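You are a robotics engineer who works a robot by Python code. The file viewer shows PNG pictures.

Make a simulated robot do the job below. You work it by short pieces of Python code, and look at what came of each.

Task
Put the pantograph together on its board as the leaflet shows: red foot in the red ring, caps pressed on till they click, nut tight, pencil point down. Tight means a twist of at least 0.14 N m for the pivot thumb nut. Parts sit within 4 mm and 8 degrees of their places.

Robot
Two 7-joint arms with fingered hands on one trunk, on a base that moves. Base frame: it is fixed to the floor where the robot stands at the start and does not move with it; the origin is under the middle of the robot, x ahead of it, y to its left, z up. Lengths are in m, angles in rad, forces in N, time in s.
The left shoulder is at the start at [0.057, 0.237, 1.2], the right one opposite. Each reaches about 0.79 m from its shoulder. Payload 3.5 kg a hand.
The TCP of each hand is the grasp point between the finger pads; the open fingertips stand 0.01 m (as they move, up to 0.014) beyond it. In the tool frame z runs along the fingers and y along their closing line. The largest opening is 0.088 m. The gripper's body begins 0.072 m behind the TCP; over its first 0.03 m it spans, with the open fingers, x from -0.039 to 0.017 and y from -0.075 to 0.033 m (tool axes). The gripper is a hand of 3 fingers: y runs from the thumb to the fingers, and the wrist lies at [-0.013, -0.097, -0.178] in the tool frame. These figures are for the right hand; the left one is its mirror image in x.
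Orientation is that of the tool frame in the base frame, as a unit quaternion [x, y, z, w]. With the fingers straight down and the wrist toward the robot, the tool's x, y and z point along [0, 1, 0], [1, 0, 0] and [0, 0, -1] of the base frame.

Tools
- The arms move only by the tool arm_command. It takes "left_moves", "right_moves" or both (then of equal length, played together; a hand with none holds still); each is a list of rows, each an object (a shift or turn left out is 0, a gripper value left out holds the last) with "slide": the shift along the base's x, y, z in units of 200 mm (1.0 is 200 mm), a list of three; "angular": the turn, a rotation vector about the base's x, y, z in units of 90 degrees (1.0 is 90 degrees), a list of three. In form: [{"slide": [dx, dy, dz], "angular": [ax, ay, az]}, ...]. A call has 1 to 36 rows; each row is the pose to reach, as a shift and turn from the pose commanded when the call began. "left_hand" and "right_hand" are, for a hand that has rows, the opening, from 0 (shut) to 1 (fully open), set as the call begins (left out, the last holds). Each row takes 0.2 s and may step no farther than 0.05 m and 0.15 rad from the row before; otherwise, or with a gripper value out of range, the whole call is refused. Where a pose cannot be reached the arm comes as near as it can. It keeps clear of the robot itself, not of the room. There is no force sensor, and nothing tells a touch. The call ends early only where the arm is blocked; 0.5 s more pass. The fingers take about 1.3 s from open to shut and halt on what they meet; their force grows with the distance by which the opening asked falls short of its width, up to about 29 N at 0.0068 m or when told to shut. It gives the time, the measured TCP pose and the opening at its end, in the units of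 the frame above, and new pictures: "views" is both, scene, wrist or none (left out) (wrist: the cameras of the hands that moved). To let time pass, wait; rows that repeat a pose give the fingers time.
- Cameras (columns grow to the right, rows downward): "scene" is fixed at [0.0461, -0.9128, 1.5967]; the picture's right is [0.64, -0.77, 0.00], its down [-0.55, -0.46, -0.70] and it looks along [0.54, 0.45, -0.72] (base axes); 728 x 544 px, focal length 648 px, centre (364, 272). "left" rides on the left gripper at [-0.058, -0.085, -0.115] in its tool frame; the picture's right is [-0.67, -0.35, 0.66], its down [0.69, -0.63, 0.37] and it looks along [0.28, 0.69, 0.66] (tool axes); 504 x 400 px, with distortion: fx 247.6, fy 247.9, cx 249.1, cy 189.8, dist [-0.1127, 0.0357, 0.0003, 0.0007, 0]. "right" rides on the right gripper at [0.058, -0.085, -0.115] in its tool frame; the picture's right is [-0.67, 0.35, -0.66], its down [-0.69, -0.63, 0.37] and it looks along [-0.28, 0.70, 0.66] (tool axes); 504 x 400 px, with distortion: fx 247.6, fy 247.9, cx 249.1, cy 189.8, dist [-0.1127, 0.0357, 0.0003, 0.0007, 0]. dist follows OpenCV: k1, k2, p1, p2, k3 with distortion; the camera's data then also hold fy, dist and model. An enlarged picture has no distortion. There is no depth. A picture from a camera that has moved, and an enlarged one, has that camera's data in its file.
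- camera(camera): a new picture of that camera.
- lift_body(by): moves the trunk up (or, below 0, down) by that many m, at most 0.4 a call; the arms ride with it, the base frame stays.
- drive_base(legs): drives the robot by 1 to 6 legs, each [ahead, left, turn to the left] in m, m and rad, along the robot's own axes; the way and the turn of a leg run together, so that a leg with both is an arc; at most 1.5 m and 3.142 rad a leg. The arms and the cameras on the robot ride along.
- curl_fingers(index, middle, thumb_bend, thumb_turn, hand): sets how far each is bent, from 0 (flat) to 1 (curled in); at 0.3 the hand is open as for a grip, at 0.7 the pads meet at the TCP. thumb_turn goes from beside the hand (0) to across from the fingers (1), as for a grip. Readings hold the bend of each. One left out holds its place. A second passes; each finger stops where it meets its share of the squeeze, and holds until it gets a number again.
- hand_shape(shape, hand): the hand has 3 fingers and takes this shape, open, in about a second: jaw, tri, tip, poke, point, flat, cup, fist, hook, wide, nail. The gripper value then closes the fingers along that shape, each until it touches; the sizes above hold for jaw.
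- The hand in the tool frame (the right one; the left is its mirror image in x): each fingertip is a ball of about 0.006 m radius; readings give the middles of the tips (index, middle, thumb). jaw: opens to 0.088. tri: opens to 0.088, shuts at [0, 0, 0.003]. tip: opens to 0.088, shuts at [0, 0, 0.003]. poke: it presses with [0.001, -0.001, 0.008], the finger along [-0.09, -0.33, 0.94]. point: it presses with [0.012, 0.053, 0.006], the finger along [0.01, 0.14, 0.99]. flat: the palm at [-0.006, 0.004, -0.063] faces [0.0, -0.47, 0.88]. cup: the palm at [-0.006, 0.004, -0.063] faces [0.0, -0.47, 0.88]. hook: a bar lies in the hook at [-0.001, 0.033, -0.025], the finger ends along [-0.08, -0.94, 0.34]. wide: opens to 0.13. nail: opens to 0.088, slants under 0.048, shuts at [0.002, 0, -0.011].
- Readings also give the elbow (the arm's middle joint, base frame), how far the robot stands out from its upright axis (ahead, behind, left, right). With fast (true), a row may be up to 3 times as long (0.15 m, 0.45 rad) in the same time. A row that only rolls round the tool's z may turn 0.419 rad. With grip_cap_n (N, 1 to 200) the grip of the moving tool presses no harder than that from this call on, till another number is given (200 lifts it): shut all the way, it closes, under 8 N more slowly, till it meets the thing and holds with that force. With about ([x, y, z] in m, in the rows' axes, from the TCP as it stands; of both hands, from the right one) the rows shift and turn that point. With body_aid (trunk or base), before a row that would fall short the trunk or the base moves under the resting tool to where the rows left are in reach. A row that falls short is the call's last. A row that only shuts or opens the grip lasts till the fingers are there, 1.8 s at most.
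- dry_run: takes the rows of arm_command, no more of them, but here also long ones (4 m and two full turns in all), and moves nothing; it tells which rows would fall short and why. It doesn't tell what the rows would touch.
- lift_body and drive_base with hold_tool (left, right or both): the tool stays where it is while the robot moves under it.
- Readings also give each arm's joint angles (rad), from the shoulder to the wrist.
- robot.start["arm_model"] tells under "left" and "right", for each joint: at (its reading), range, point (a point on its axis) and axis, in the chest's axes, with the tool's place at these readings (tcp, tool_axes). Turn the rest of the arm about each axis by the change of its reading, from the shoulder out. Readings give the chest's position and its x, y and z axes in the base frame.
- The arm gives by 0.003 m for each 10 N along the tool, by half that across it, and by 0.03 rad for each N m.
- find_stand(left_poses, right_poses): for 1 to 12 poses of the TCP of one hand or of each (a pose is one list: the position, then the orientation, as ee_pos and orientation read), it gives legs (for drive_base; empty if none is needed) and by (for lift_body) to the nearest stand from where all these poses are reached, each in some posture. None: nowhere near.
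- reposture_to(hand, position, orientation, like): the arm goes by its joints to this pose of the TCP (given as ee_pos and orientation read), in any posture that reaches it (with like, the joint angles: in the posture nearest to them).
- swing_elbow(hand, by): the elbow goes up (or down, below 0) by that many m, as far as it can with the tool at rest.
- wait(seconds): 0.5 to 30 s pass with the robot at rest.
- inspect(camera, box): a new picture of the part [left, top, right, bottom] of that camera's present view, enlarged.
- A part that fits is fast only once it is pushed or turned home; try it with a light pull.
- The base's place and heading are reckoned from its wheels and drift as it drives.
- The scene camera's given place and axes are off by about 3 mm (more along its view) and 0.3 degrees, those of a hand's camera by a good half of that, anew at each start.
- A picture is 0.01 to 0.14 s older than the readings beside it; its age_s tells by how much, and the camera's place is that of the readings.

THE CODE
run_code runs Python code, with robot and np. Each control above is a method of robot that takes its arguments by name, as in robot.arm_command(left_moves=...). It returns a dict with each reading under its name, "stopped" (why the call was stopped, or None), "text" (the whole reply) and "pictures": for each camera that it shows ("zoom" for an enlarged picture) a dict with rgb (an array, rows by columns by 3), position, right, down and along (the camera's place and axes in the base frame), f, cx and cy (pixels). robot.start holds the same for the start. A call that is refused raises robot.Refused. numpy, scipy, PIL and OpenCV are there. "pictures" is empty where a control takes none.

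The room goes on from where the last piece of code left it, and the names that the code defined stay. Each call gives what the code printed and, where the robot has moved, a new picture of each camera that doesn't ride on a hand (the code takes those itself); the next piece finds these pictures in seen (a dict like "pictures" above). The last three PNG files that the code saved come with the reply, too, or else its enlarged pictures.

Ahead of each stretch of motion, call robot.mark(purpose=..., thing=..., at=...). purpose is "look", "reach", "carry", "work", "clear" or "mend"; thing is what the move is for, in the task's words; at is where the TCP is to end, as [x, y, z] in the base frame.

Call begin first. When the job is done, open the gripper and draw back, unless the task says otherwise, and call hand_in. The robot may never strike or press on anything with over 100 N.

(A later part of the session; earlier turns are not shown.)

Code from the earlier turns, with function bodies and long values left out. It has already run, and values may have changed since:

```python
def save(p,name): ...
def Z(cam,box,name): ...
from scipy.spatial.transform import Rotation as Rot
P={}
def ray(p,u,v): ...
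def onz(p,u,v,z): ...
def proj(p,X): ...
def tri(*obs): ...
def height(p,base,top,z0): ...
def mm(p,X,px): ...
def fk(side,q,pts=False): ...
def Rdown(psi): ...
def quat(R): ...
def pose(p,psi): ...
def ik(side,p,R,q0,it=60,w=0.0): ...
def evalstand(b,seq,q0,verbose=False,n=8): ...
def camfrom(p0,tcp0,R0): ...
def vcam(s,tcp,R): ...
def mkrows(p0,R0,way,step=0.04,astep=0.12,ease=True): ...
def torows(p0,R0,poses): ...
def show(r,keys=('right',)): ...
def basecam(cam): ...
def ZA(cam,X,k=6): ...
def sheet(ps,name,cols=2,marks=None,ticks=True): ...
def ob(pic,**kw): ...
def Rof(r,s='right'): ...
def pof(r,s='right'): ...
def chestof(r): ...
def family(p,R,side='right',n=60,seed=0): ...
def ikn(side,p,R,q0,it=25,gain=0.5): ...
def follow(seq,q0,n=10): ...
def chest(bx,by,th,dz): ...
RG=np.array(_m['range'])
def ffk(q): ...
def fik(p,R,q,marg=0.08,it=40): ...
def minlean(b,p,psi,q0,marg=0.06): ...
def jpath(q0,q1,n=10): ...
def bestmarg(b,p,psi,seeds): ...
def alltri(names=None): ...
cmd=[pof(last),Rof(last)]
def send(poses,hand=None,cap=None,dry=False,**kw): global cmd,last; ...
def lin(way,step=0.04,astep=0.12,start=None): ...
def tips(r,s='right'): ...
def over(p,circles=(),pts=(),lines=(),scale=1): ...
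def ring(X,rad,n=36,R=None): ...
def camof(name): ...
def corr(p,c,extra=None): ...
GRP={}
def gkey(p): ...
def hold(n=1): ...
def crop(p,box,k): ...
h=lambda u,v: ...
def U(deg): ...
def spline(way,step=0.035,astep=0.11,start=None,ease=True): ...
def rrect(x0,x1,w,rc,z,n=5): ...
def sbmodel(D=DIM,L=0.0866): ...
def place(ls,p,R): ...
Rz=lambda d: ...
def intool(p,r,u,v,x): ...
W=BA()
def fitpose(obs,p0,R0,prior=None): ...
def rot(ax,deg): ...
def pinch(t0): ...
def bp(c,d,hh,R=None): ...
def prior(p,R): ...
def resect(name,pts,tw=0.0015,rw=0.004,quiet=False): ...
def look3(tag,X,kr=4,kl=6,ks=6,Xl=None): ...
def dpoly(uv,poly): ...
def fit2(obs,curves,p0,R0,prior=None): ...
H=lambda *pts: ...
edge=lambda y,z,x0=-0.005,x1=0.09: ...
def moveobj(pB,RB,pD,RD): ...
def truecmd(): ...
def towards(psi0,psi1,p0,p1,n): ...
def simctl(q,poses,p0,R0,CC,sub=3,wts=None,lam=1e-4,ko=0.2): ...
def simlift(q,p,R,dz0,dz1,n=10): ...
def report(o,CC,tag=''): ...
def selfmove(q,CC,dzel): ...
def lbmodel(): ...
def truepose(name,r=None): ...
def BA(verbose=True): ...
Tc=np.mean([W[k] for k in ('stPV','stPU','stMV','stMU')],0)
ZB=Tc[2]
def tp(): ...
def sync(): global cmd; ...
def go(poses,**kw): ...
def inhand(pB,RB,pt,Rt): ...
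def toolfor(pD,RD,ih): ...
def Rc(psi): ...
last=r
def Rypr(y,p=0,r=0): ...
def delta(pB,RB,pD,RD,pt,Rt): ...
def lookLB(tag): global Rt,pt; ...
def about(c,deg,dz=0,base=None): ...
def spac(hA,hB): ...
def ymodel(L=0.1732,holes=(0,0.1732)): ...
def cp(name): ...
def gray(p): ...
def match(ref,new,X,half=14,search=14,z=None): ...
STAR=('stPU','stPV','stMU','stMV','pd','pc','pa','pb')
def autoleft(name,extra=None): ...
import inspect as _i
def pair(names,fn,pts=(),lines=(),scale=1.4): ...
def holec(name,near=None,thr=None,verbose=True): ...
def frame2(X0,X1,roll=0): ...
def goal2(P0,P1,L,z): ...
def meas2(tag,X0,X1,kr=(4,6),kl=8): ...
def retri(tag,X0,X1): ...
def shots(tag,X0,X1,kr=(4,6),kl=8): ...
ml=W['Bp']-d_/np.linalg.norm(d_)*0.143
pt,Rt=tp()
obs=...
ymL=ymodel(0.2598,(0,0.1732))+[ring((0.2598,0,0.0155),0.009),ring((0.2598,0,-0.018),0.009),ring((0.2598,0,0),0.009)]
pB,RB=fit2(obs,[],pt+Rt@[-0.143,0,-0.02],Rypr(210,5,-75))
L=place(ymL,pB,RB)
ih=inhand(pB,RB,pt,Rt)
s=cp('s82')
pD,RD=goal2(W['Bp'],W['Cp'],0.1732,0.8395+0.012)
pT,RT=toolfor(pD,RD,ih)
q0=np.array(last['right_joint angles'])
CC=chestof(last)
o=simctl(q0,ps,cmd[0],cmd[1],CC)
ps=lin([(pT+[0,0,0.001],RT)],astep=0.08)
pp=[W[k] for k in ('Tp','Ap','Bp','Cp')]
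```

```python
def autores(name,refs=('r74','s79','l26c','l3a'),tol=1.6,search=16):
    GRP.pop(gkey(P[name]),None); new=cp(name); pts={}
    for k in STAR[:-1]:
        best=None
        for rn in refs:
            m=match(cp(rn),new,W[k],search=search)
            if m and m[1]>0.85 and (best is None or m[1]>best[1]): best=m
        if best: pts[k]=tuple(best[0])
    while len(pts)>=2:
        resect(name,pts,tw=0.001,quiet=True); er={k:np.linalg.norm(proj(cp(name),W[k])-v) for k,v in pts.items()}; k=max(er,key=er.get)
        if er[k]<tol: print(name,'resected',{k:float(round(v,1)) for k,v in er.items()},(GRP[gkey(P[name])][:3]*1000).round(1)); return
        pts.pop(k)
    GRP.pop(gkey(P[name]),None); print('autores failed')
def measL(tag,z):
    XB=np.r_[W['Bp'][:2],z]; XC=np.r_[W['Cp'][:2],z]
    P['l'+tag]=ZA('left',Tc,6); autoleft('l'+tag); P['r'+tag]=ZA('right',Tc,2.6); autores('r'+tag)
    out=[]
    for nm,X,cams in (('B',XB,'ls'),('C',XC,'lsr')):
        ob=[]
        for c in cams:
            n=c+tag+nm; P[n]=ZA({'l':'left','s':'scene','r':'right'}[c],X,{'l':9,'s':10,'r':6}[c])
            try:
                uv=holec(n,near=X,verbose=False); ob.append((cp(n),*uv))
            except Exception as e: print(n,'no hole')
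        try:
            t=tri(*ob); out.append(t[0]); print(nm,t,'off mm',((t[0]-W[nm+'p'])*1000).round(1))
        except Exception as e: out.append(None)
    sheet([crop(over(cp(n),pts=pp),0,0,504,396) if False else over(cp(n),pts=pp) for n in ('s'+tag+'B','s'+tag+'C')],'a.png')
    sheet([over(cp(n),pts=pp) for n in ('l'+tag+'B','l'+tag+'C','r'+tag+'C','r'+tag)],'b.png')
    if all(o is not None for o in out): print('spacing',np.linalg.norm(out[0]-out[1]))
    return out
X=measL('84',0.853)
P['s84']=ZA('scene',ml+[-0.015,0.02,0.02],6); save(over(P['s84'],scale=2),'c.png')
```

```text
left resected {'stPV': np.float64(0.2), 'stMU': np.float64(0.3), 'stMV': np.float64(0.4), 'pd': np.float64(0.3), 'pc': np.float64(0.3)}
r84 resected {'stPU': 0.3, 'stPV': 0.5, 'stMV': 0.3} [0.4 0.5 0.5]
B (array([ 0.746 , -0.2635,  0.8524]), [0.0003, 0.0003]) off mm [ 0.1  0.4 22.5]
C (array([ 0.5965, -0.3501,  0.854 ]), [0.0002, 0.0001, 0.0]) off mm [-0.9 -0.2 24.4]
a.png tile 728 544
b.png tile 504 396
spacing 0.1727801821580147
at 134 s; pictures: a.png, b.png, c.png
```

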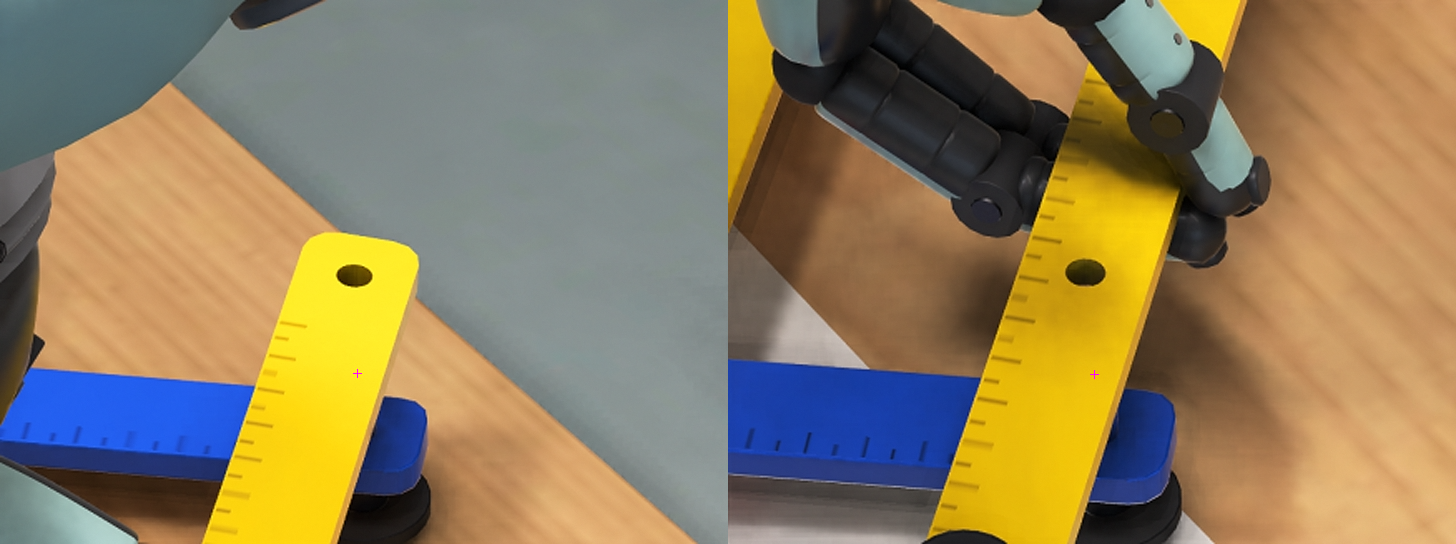

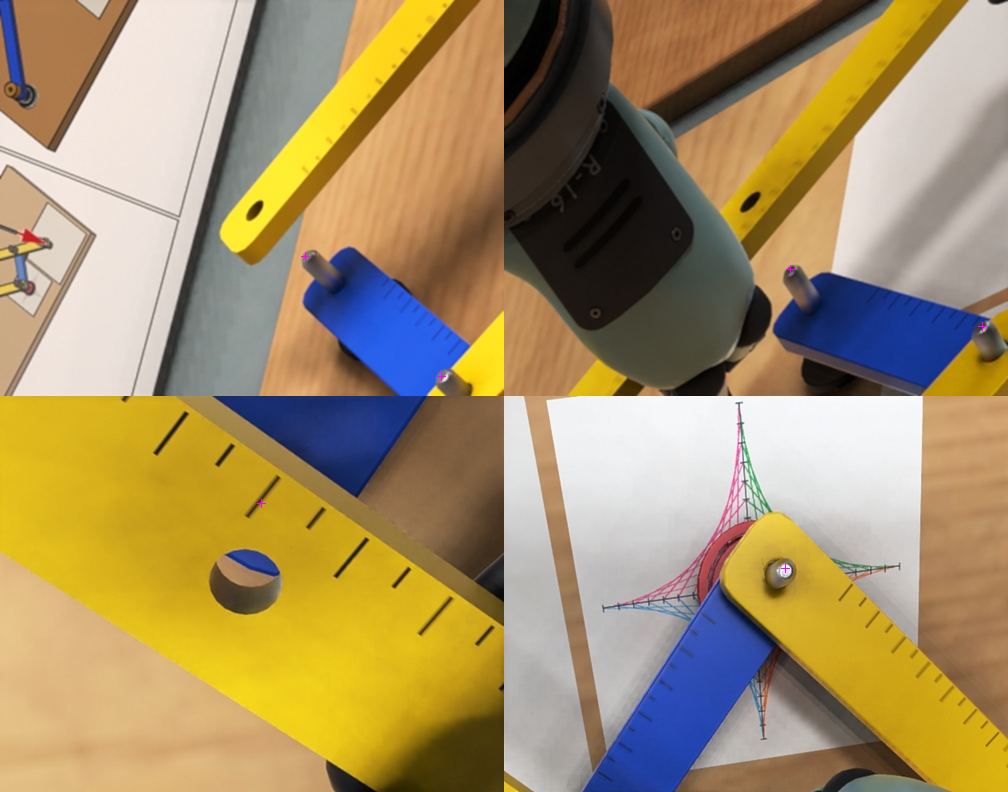

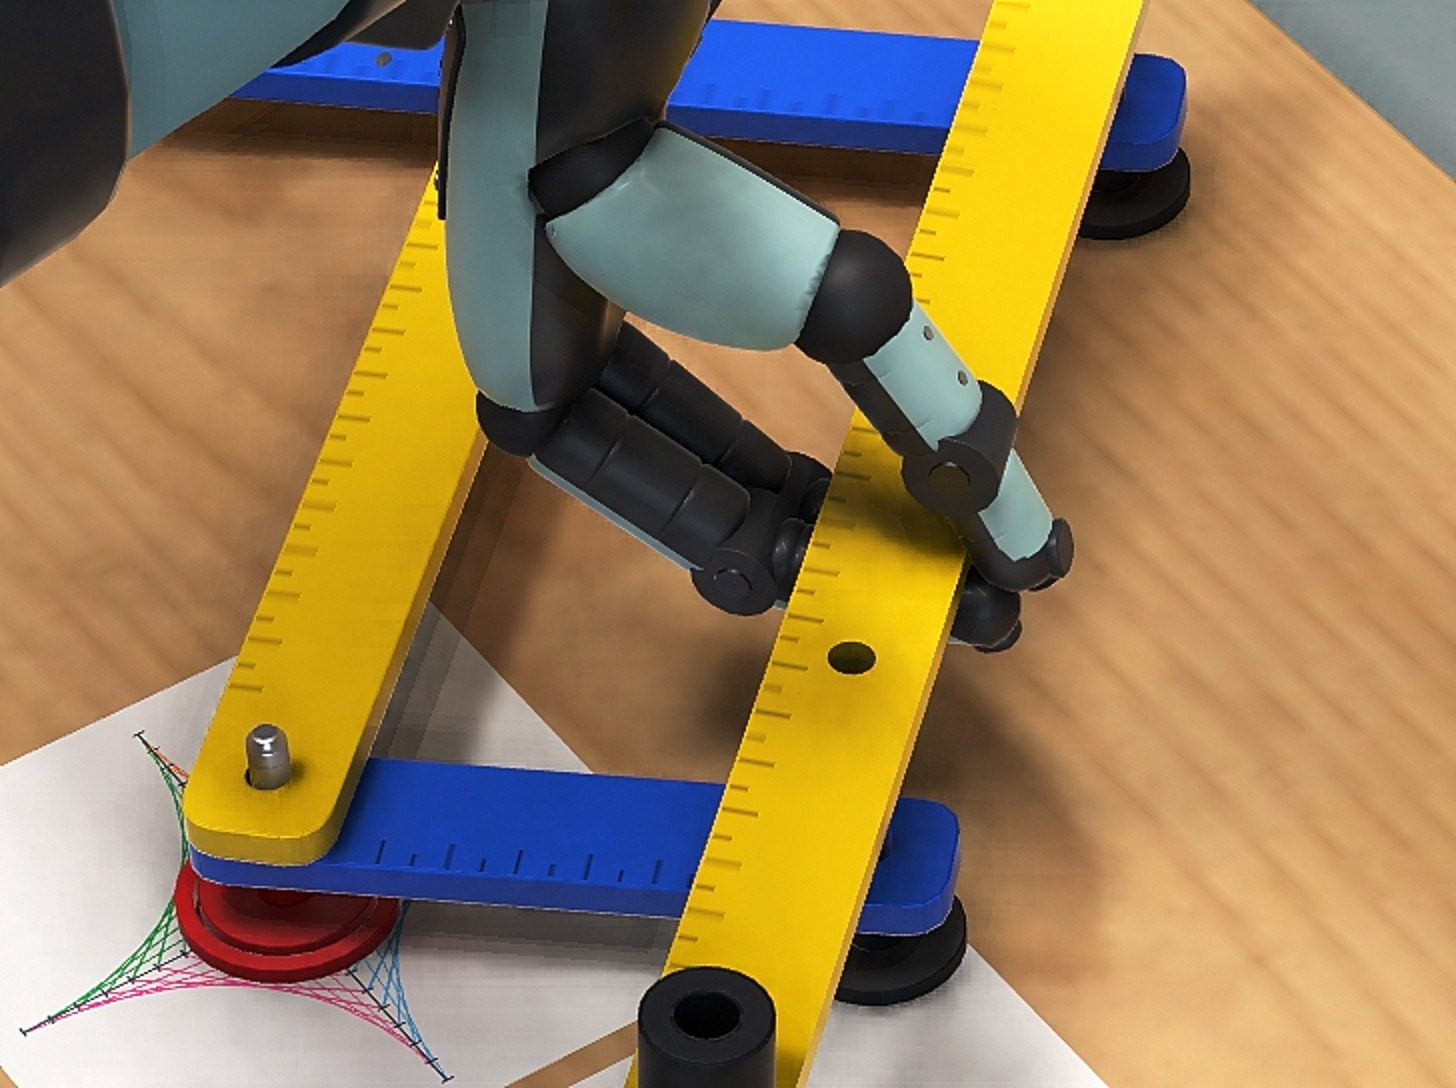

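```python
pt,Rt=truepose('r84'); s=cp('s84')
def onplane(p,u,v,X0,n):
    o,d=ray(p,u,v); return o+d*((X0-o)@n)/(d@n)
ax=(W['Cp']-W['Bp']); ax[2]=0; ax/=np.linalg.norm(ax); lat=np.cross(ax,[0,0,1.]); print(ax,lat)
for nm,uv,x in [('MCP',(522,418),0.011),('PIP axle',(732,581),0.0165),('PIP ctr',(745,568),0.010),('tip',(988,617),0.0044),('back',(447,280),0.005),('thumbIP',(947,476),0.008),('thumbMCP',(857,297),0.0)]:
    Xp=onplane(s,*h(*uv),pt+Rt[:,0]*x,Rt[:,0]); d=Xp-X[1]; print(nm,'tool',(Rt.T@(Xp-pt)).round(4),'along from C %.4f lat %.4f z rel bar top %.4f'%(d@ax,d@lat,d[2]))
print('short yellow lat',(W['Tp']-W['Cp'])@lat,'px/mm',2*s['f']/((pt-s['position'])@s['along'])/1000)
P['r84P']=ZA('right',X[1]+ax*0.08+[0,0,0.008],4); P['s84P']=ZA('scene',X[1]+ax*0.08,10); P['l84P']=ZA('left',X[1]+ax*0.08,10)
Lq=place(ymL,X[0],frame2(X[0],X[1]))
sheet([over(cp(n),lines=Lq) for n in ('s84P','r84P','l84P')],'a.png')
```

```text
[-0.8654 -0.5012  0.    ] [-0.5012  0.8654  0.    ]
MCP tool [ 0.011   0.0244 -0.0665] along from C -0.0296 lat 0.0539 z rel bar top 0.0108
PIP axle tool [ 0.0165  0.0202 -0.0295] along from C -0.0192 lat 0.0220 z rel bar top -0.0061
PIP ctr tool [ 0.01    0.024  -0.0283] along from C -0.0259 lat 0.0219 z rel bar top -0.0097
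tip tool [0.0044 0.0082 0.0031] along from C -0.0257 lat -0.0135 z rel bar top -0.0134
back tool [ 0.005   0.0164 -0.0865] along from C -0.0371 lat 0.0652 z rel bar top 0.0285
thumbIP tool [ 0.008  -0.0154 -0.016 ] along from C -0.0217 lat -0.0097 z rel bar top 0.0166
thumbMCP tool [ 0.     -0.0257 -0.041 ] along from C -0.0314 lat 0.0042 z rel bar top 0.0392
short yellow lat 0.08646138839901972 px/mm 7.030263045239674
a.png tile 728 544
at 134 s; pictures: a.png
```

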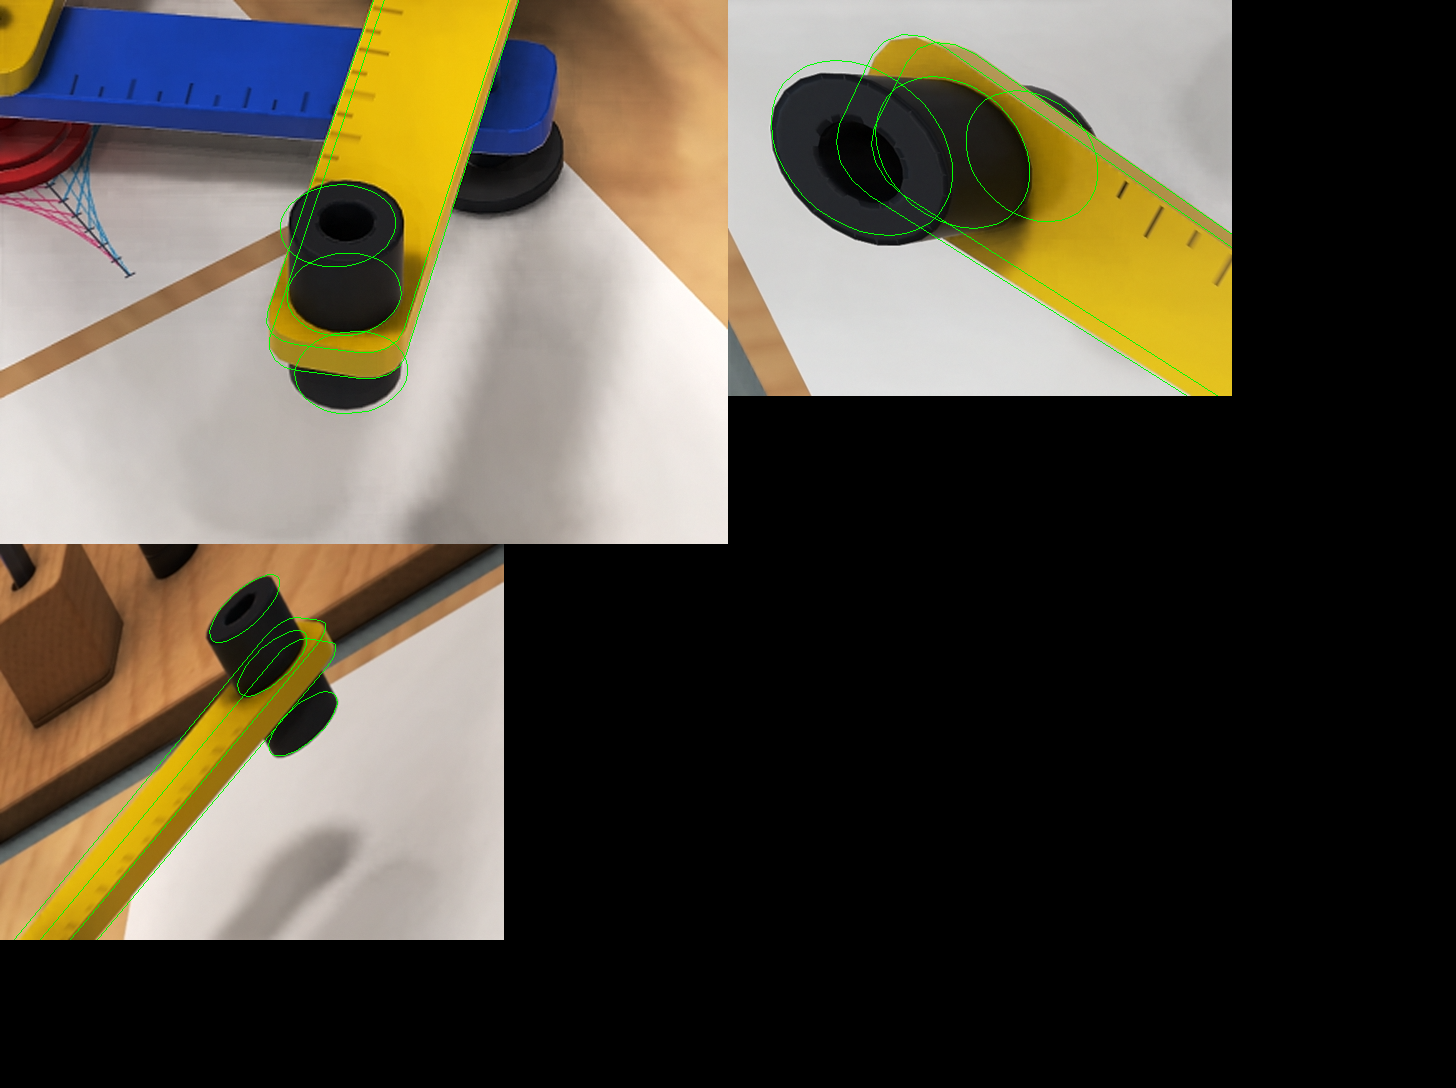

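```python
obs=[('s84B',(0,0,0),holec('s84B',verbose=False)),('l84B',(0,0,0),holec('l84B',verbose=False))]+[(c+'84C',(0.1732,0,0),holec(c+'84C',near=X[1],verbose=False)) for c in 'slr']
obs+=[('s84P',(0.2598,0,0.0155),(346,221)),('r84P',(0.2598,0,0.0155),(861-728,160)),('l84P',(0.2598,0,0.0155),(241,608-544))]
pB,RB=fit2(obs,[],X[0],frame2(X[0],X[1]))
pD,RD=goal2(W['Bp'],W['Cp'],0.1732,0.839)
rl=Rot.from_matrix(RB).as_euler('ZYX',degrees=True)[2]; RD=RD@Rypr(0,0,0.2*rl)
pn,Rn=delta(pB,RB,pD,RD,pt,Rt); print(pn-cmd[0])
robot.mark(purpose='carry',thing='long yellow bar',at=[float(pn[0]),float(pn[1]),0.819])
r=go(lin([(pn,Rn)],step=0.005,astep=0.03))
X=measL('85',0.839)
```

```text
res [-0.3  1.  -1.9  1.2 -0.7 -0.3 -0.9 -0.9 -0.2  0.2 -1.7  1.6 -0.3  0.7 -1.   0.4]
pose [ 0.7463 -0.2634  0.8523] yaw,pitch,roll [-149.94   -0.66   -3.83]
[ 0.0005 -0.0003 -0.0141]
t 135.5 stopped None
right [ 0.6296 -0.3491  0.8335] psi 105.80 zaxis [ 0.3316 -0.8007 -0.499 ] w 0.0059 q [ 1.74  0.45 -1.99  1.47  1.86 -1.41 -0.09] elbow [0.5005, -0.4566, 1.185]
  err mm [-0.8 -0.3 -1.3] deg [-0.19 -0.05  0.24]
  true [ 0.6316 -0.3499  0.836 ] err mm [ 1.2 -1.1  1.2] deg [-0.17 -0.13  0.21] tips [[0.0053, 0.006, 0.0037], [-0.0094, 0.0059, 0.002], [0.0001, -0.003, -0.0006]]
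left resected {'stPV': np.float64(0.1), 'stMU': np.float64(0.2), 'stMV': np.float64(0.4), 'pd': np.float64(0.7), 'pc': np.float64(0.4)}
r85 resected {'stPU': 0.5, 'stPV': 0.2, 'stMV': 0.3} [-0.1 -0.6 -0.1]
B (array([ 0.7408, -0.2559,  0.8371]), [0.0003, 0.0003]) off mm [-5.1  8.   7.2]
C (array([ 0.5971, -0.3516,  0.8399]), [0.0003, 0.0001, 0.0002]) off mm [-0.3 -1.7 10.3]
a.png tile 728 544
b.png tile 504 396
spacing 0.17265082922086897
at 135 s; pictures: scene, a.png, b.png
```

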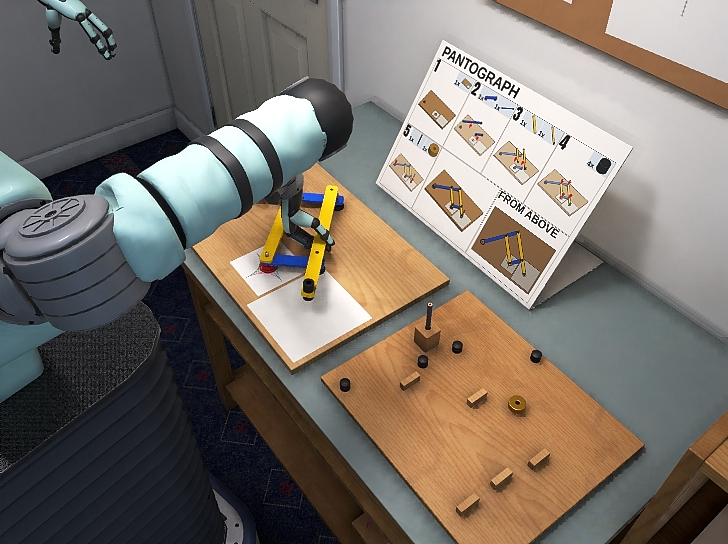

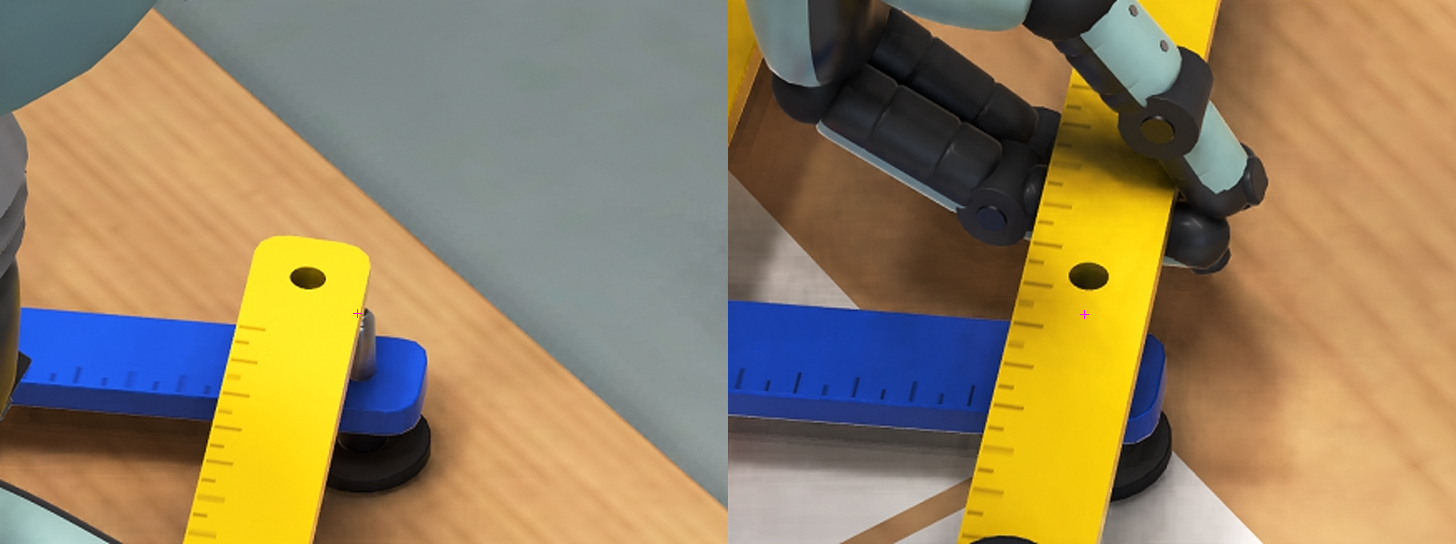

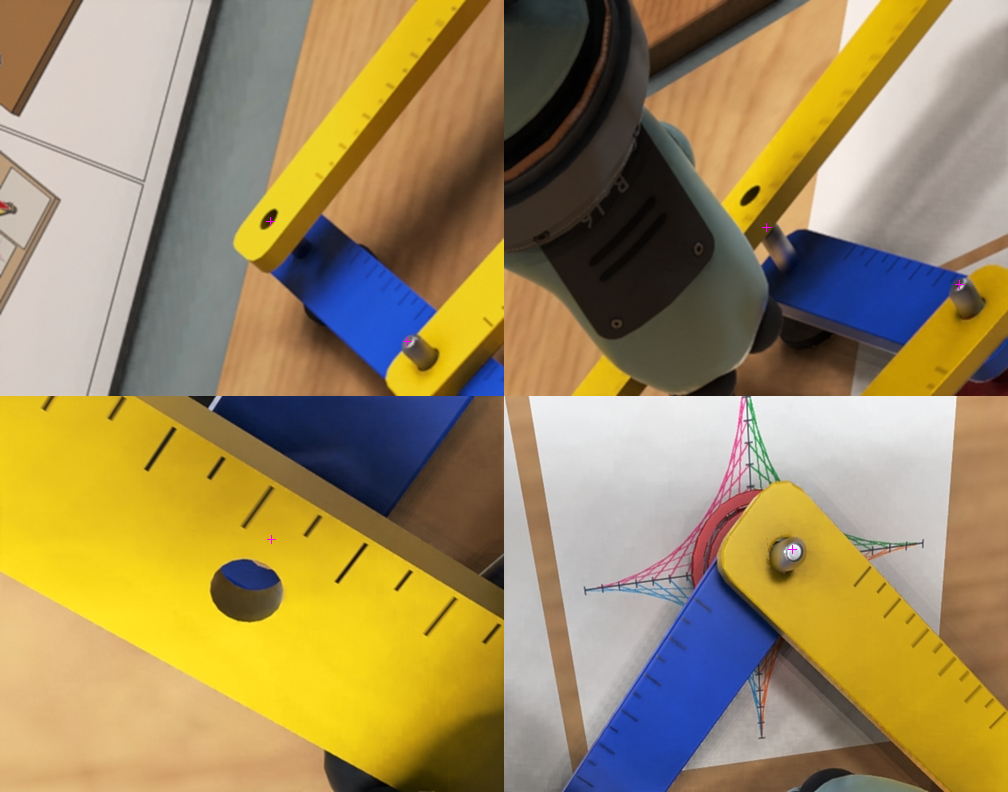

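```python
def sleevec(name):
    pass
ax_=(X[1]-X[0])/np.linalg.norm(X[1]-X[0]); XP=X[1]+ax_*0.0866
P['r85P']=ZA('right',XP+[0,0,0.008],4); P['s85P']=ZA('scene',XP+[0,0,0.004],10); P['l85P']=ZA('left',XP+[0,0,0.004],10)
Lq=place(ymL,X[0],frame2(X[0],X[1]))
sheet([over(cp(n),lines=Lq) for n in ('s85P','r85P')],'a.png')
P['s85']=ZA('scene',ml+[0,0.0,0.005],12); save(over(P['s85'],scale=2),'b.png')
```

```text
a.png tile 728 544
at 135 s; pictures: a.png, b.png
```

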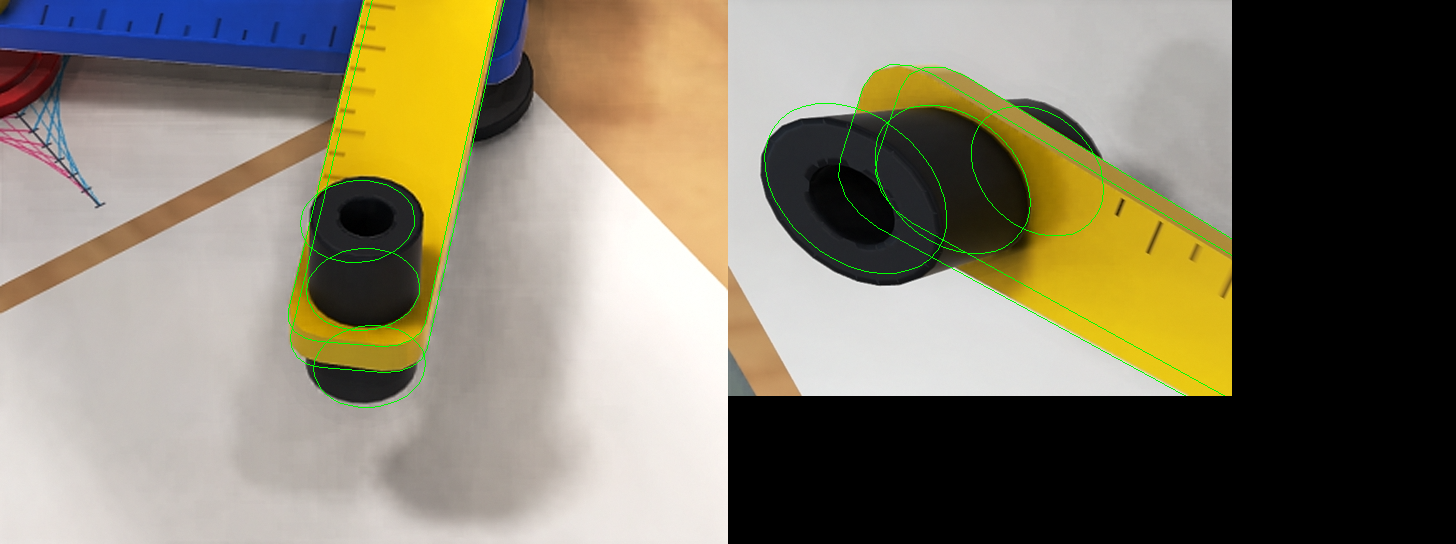

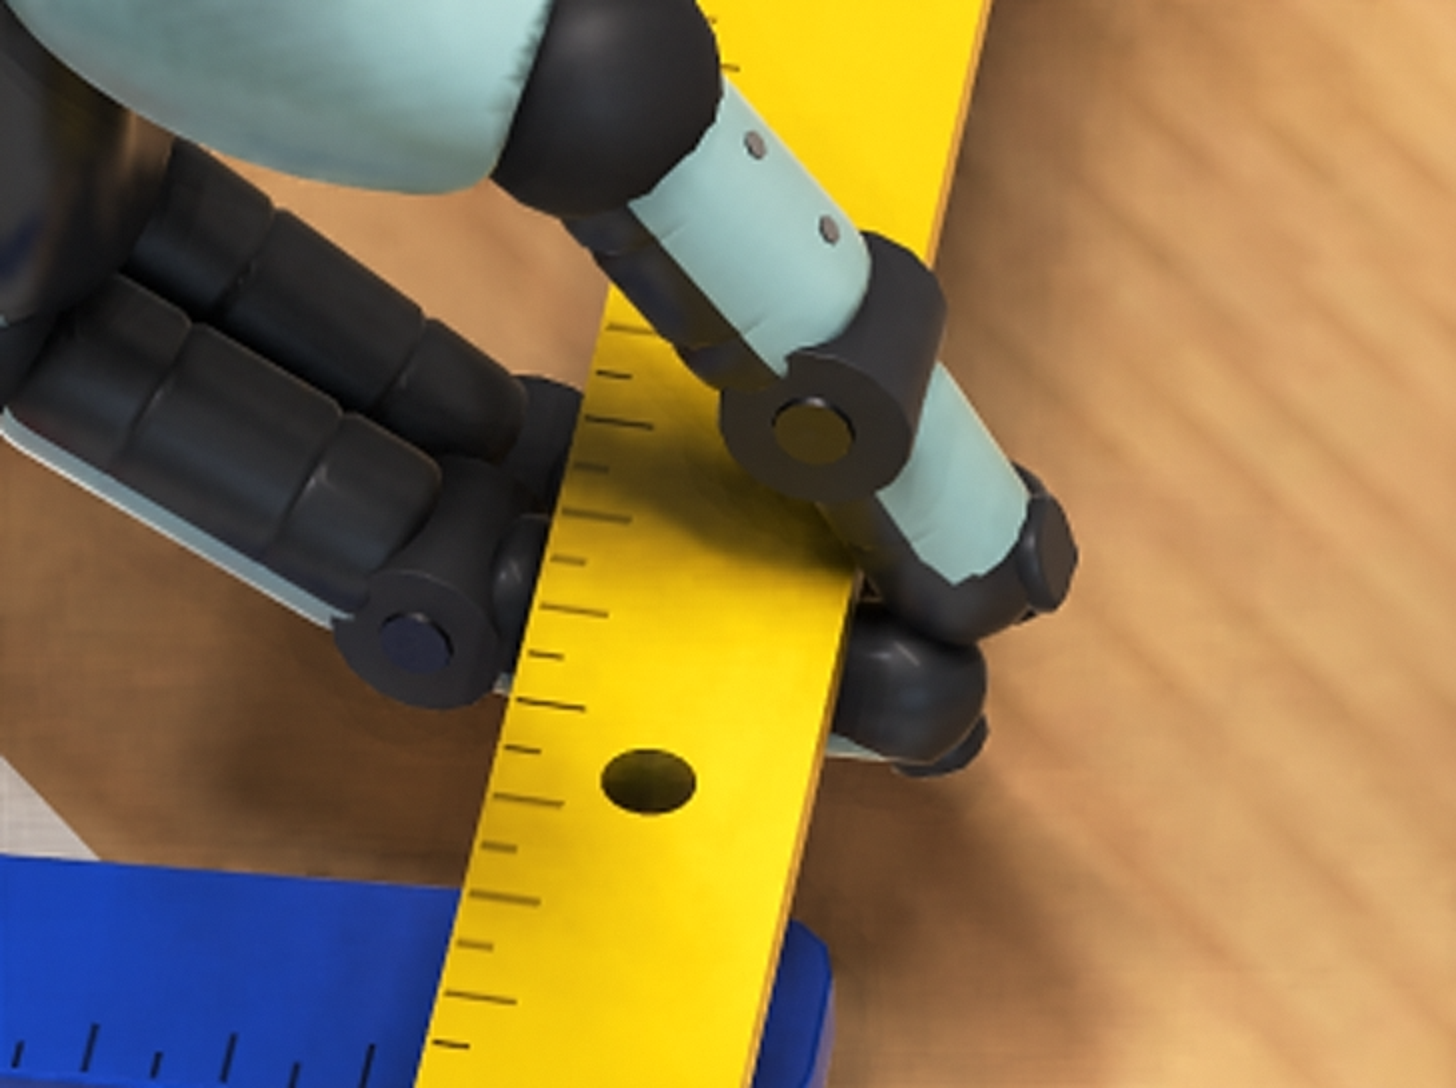

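```python
pt,Rt=truepose('r85'); pB,RB=X[0],frame2(X[0],X[1],-4.5)
pD,RD=goal2(W['Bp'],W['Cp'],0.1728,0.839); RD=RD@Rypr(0,0,-3)
pn,Rn=delta(pB,RB,pD,RD,pt,Rt); print(pn-cmd[0])
r=go(lin([(pn,Rn)],step=0.005,astep=0.02))
X=measL('86',0.839)
```

```text
[ 0.     -0.0006  0.0001]
t 136.6 stopped None
right [ 0.6281 -0.3506  0.8353] psi 99.69 zaxis [ 0.2949 -0.8268 -0.479 ] w 0.0056 q [ 1.75  0.43 -2.    1.45  1.88 -1.43 -0.02] elbow [0.4987, -0.4532, 1.1888]
  err mm [-2.3 -1.2  0.5] deg [-0.18 -0.12  0.25]
  true [ 0.6302 -0.3509  0.8366] err mm [-0.2 -1.5  1.8] deg [-0.23  0.02  0.11] tips [[0.0046, 0.0055, 0.0018], [-0.0094, 0.0059, 0.002], [0.0001, -0.003, -0.0006]]
left resected {'stPV': np.float64(0.6), 'stMU': np.float64(0.4), 'stMV': np.float64(0.4), 'pd': np.float64(0.4), 'pc': np.float64(0.6)}
r86 resected {'stPU': 0.4, 'stPV': 0.1, 'stMV': 0.4} [ 0.4 -0.2  0.4]
B (array([ 0.747 , -0.2641,  0.8384]), [0.0004, 0.0004]) off mm [ 1.1 -0.2  8.5]
C (array([ 0.5968, -0.3497,  0.8398]), [0.0003, 0.0, 0.0003]) off mm [-0.6  0.2 10.2]
a.png tile 728 544
b.png tile 504 396
spacing 0.17284713913536864
at 137 s; pictures: scene, a.png, b.png
```

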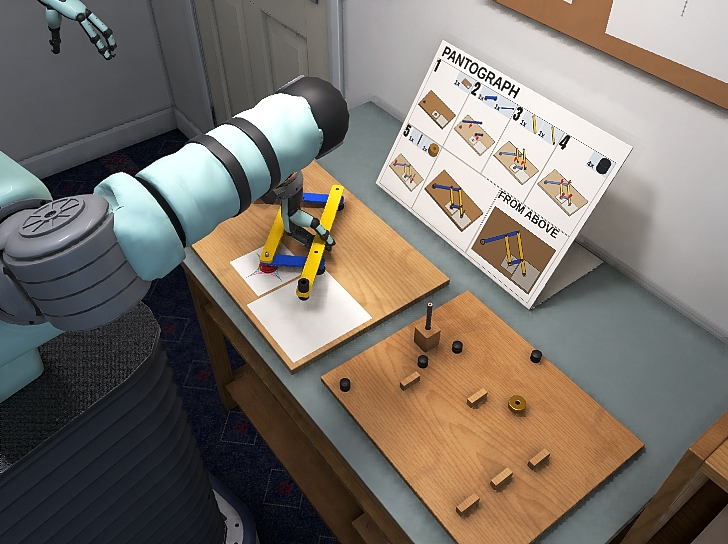

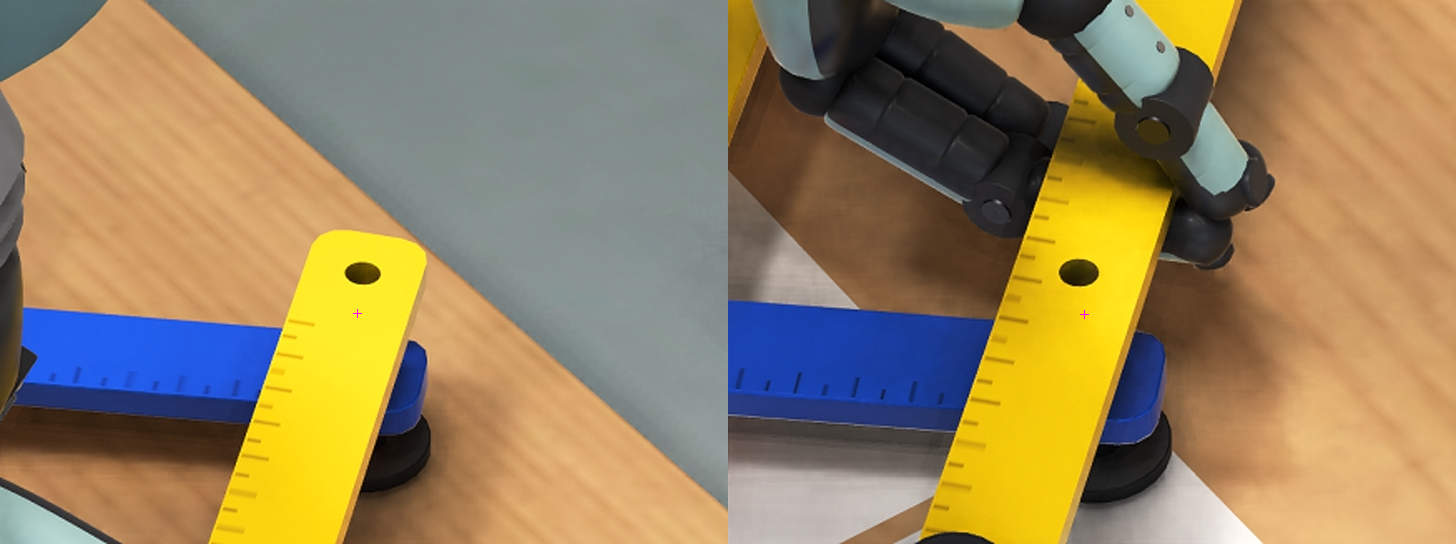

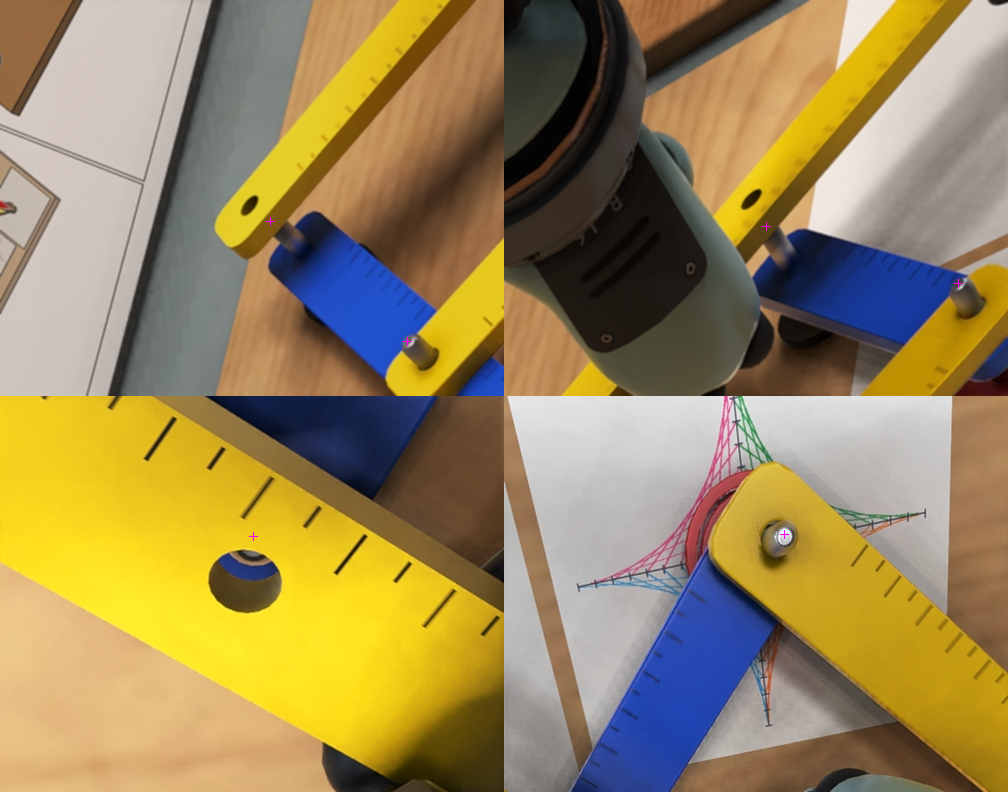

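```python
c0=cmd[0].copy()
r=go([(c0+[-0.0002,0,-0.003],cmd[1]),(c0+[-0.0002,0,-0.006],cmd[1]),(c0+[-0.0002,0,-0.0085],cmd[1])])
X=measL('87',0.831)
```

```text
t 137.6 stopped None
right [ 0.629  -0.351   0.8265] psi 99.69 zaxis [ 0.2949 -0.8268 -0.479 ] w 0.0019 q [ 1.73  0.42 -2.    1.44  1.86 -1.42 -0.02] elbow [0.4999, -0.4495, 1.1826]
  err mm [-1.2 -1.6  0.2] deg [-0.18 -0.12  0.25]
  true [ 0.6296 -0.3495  0.8267] err mm [-0.6 -0.1  0.4] deg [-0.2  -0.11  0.08] tips [[0.0047, 0.0047, 0.0026], [-0.0088, 0.0033, 0.003], [0.0, -0.007, 0.0018]]
left resected {'stPV': np.float64(0.2), 'stMU': np.float64(0.2), 'stMV': np.float64(0.3), 'pd': np.float64(0.3), 'pc': np.float64(0.3)}
r87 resected {'stPU': 0.4, 'stPV': 0.4, 'stMV': 0.3} [-0.3  0.1 -0.5]
B (array([ 0.7465, -0.2639,  0.83  ]), [0.0003, 0.0003]) off mm [ 0.6 -0.   0.1]
C (array([ 0.5971, -0.3507,  0.8347]), [0.0002, 0.0002, 0.0]) off mm [-0.3 -0.8  5.1]
a.png tile 728 544
b.png tile 504 396
spacing 0.17284219114384655
at 138 s; pictures: scene, a.png, b.png
```

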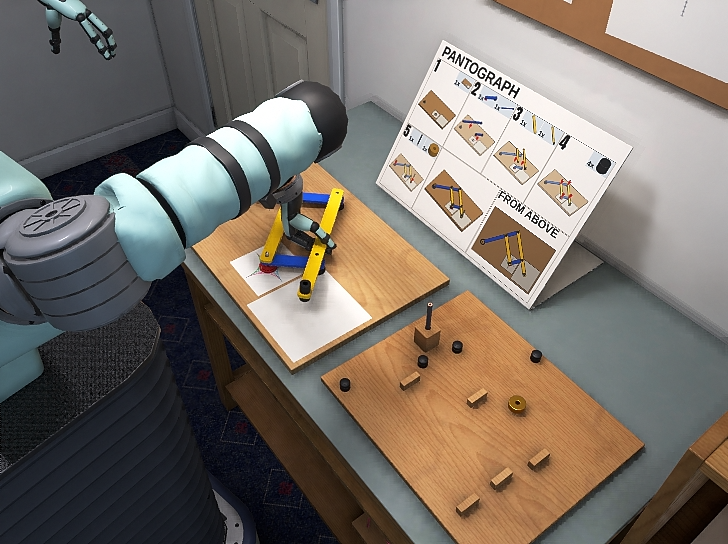

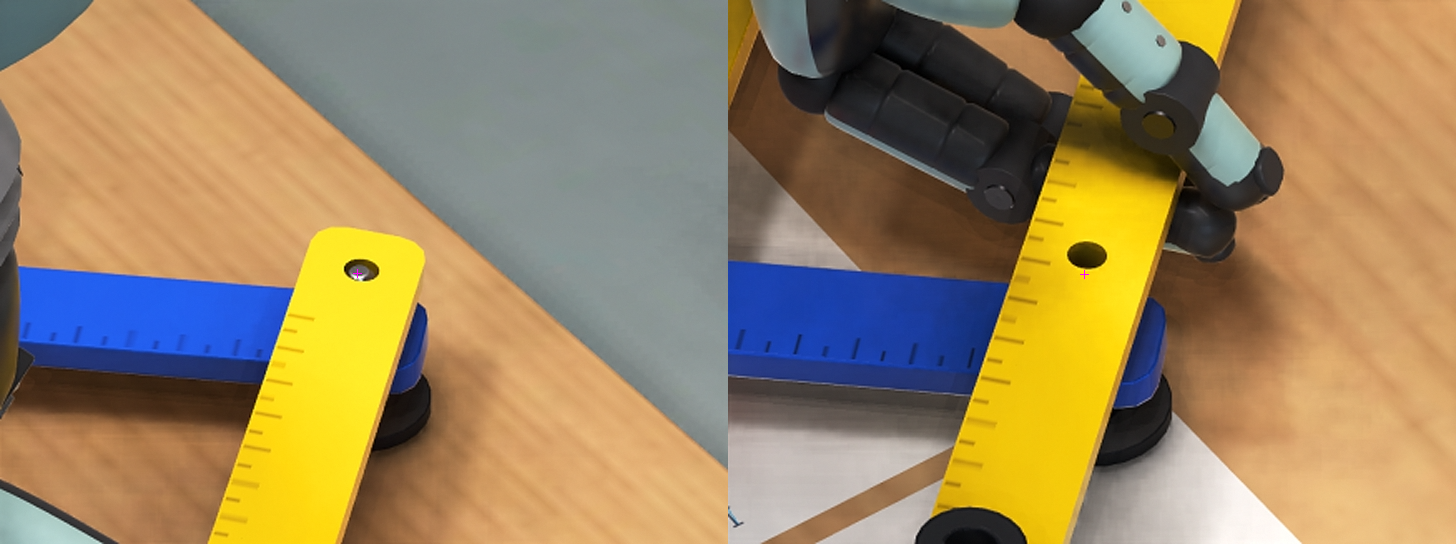

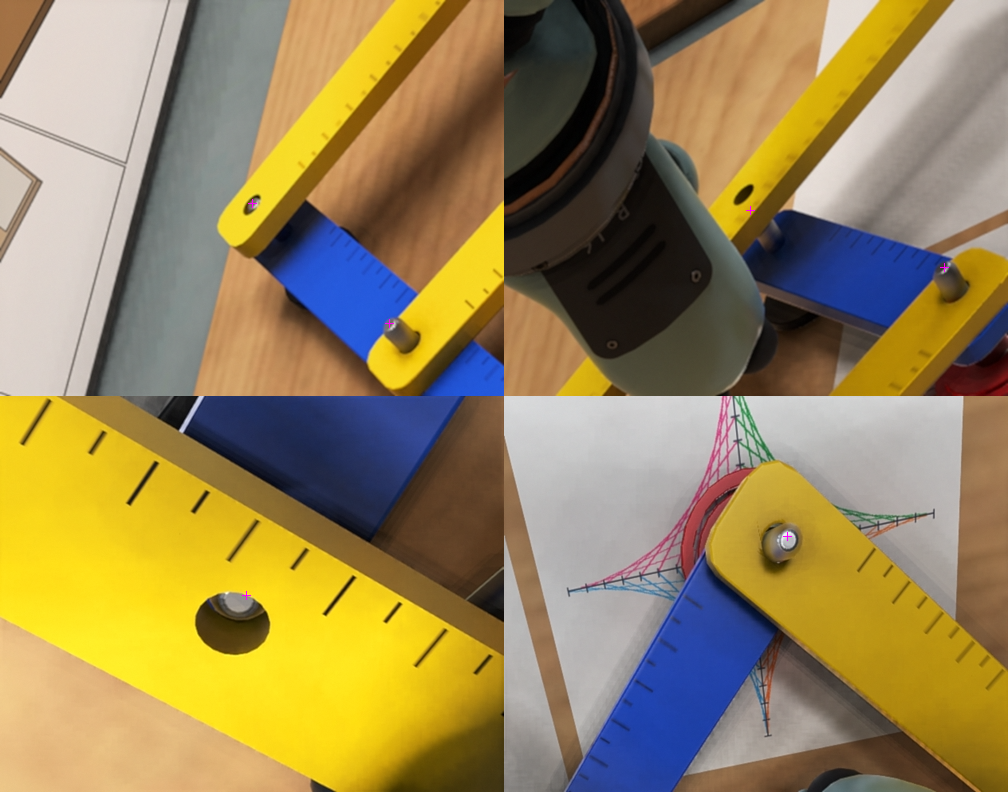

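```python
P['r87z']=ZA('right',X[1]-[0,0,0.003],14); 
XP=X[1]+(X[1]-X[0])/2
P['s87P']=ZA('scene',XP+[0,0,0.004],10); P['r87P']=ZA('right',XP+[0,0,0.008],4); P['l87z']=ZA('left',W['Cp']-[0,0,0.004],16)
Lq=place(ymL+[ring((0.1732,0,-0.006),0.00335)],X[0]+(X[1]-X[0])*(1-0.1732/0.17284),frame2(X[0],X[1],-4))
save(over(cp('r87z'),lines=Lq+[ring(W['Cp'],0.0015)],scale=2),'a.png')
sheet([over(cp(n),lines=Lq) for n in ('s87P','r87P')],'b.png')
save(over(cp('l87z'),lines=[ring(W['Cp']-[0,0,0.014],0.003),ring(W['Cp']-[0,0,0.003],0.003)],scale=2),'c.png')
```

```text
b.png tile 728 544
at 138 s; pictures: a.png, b.png, c.png
```

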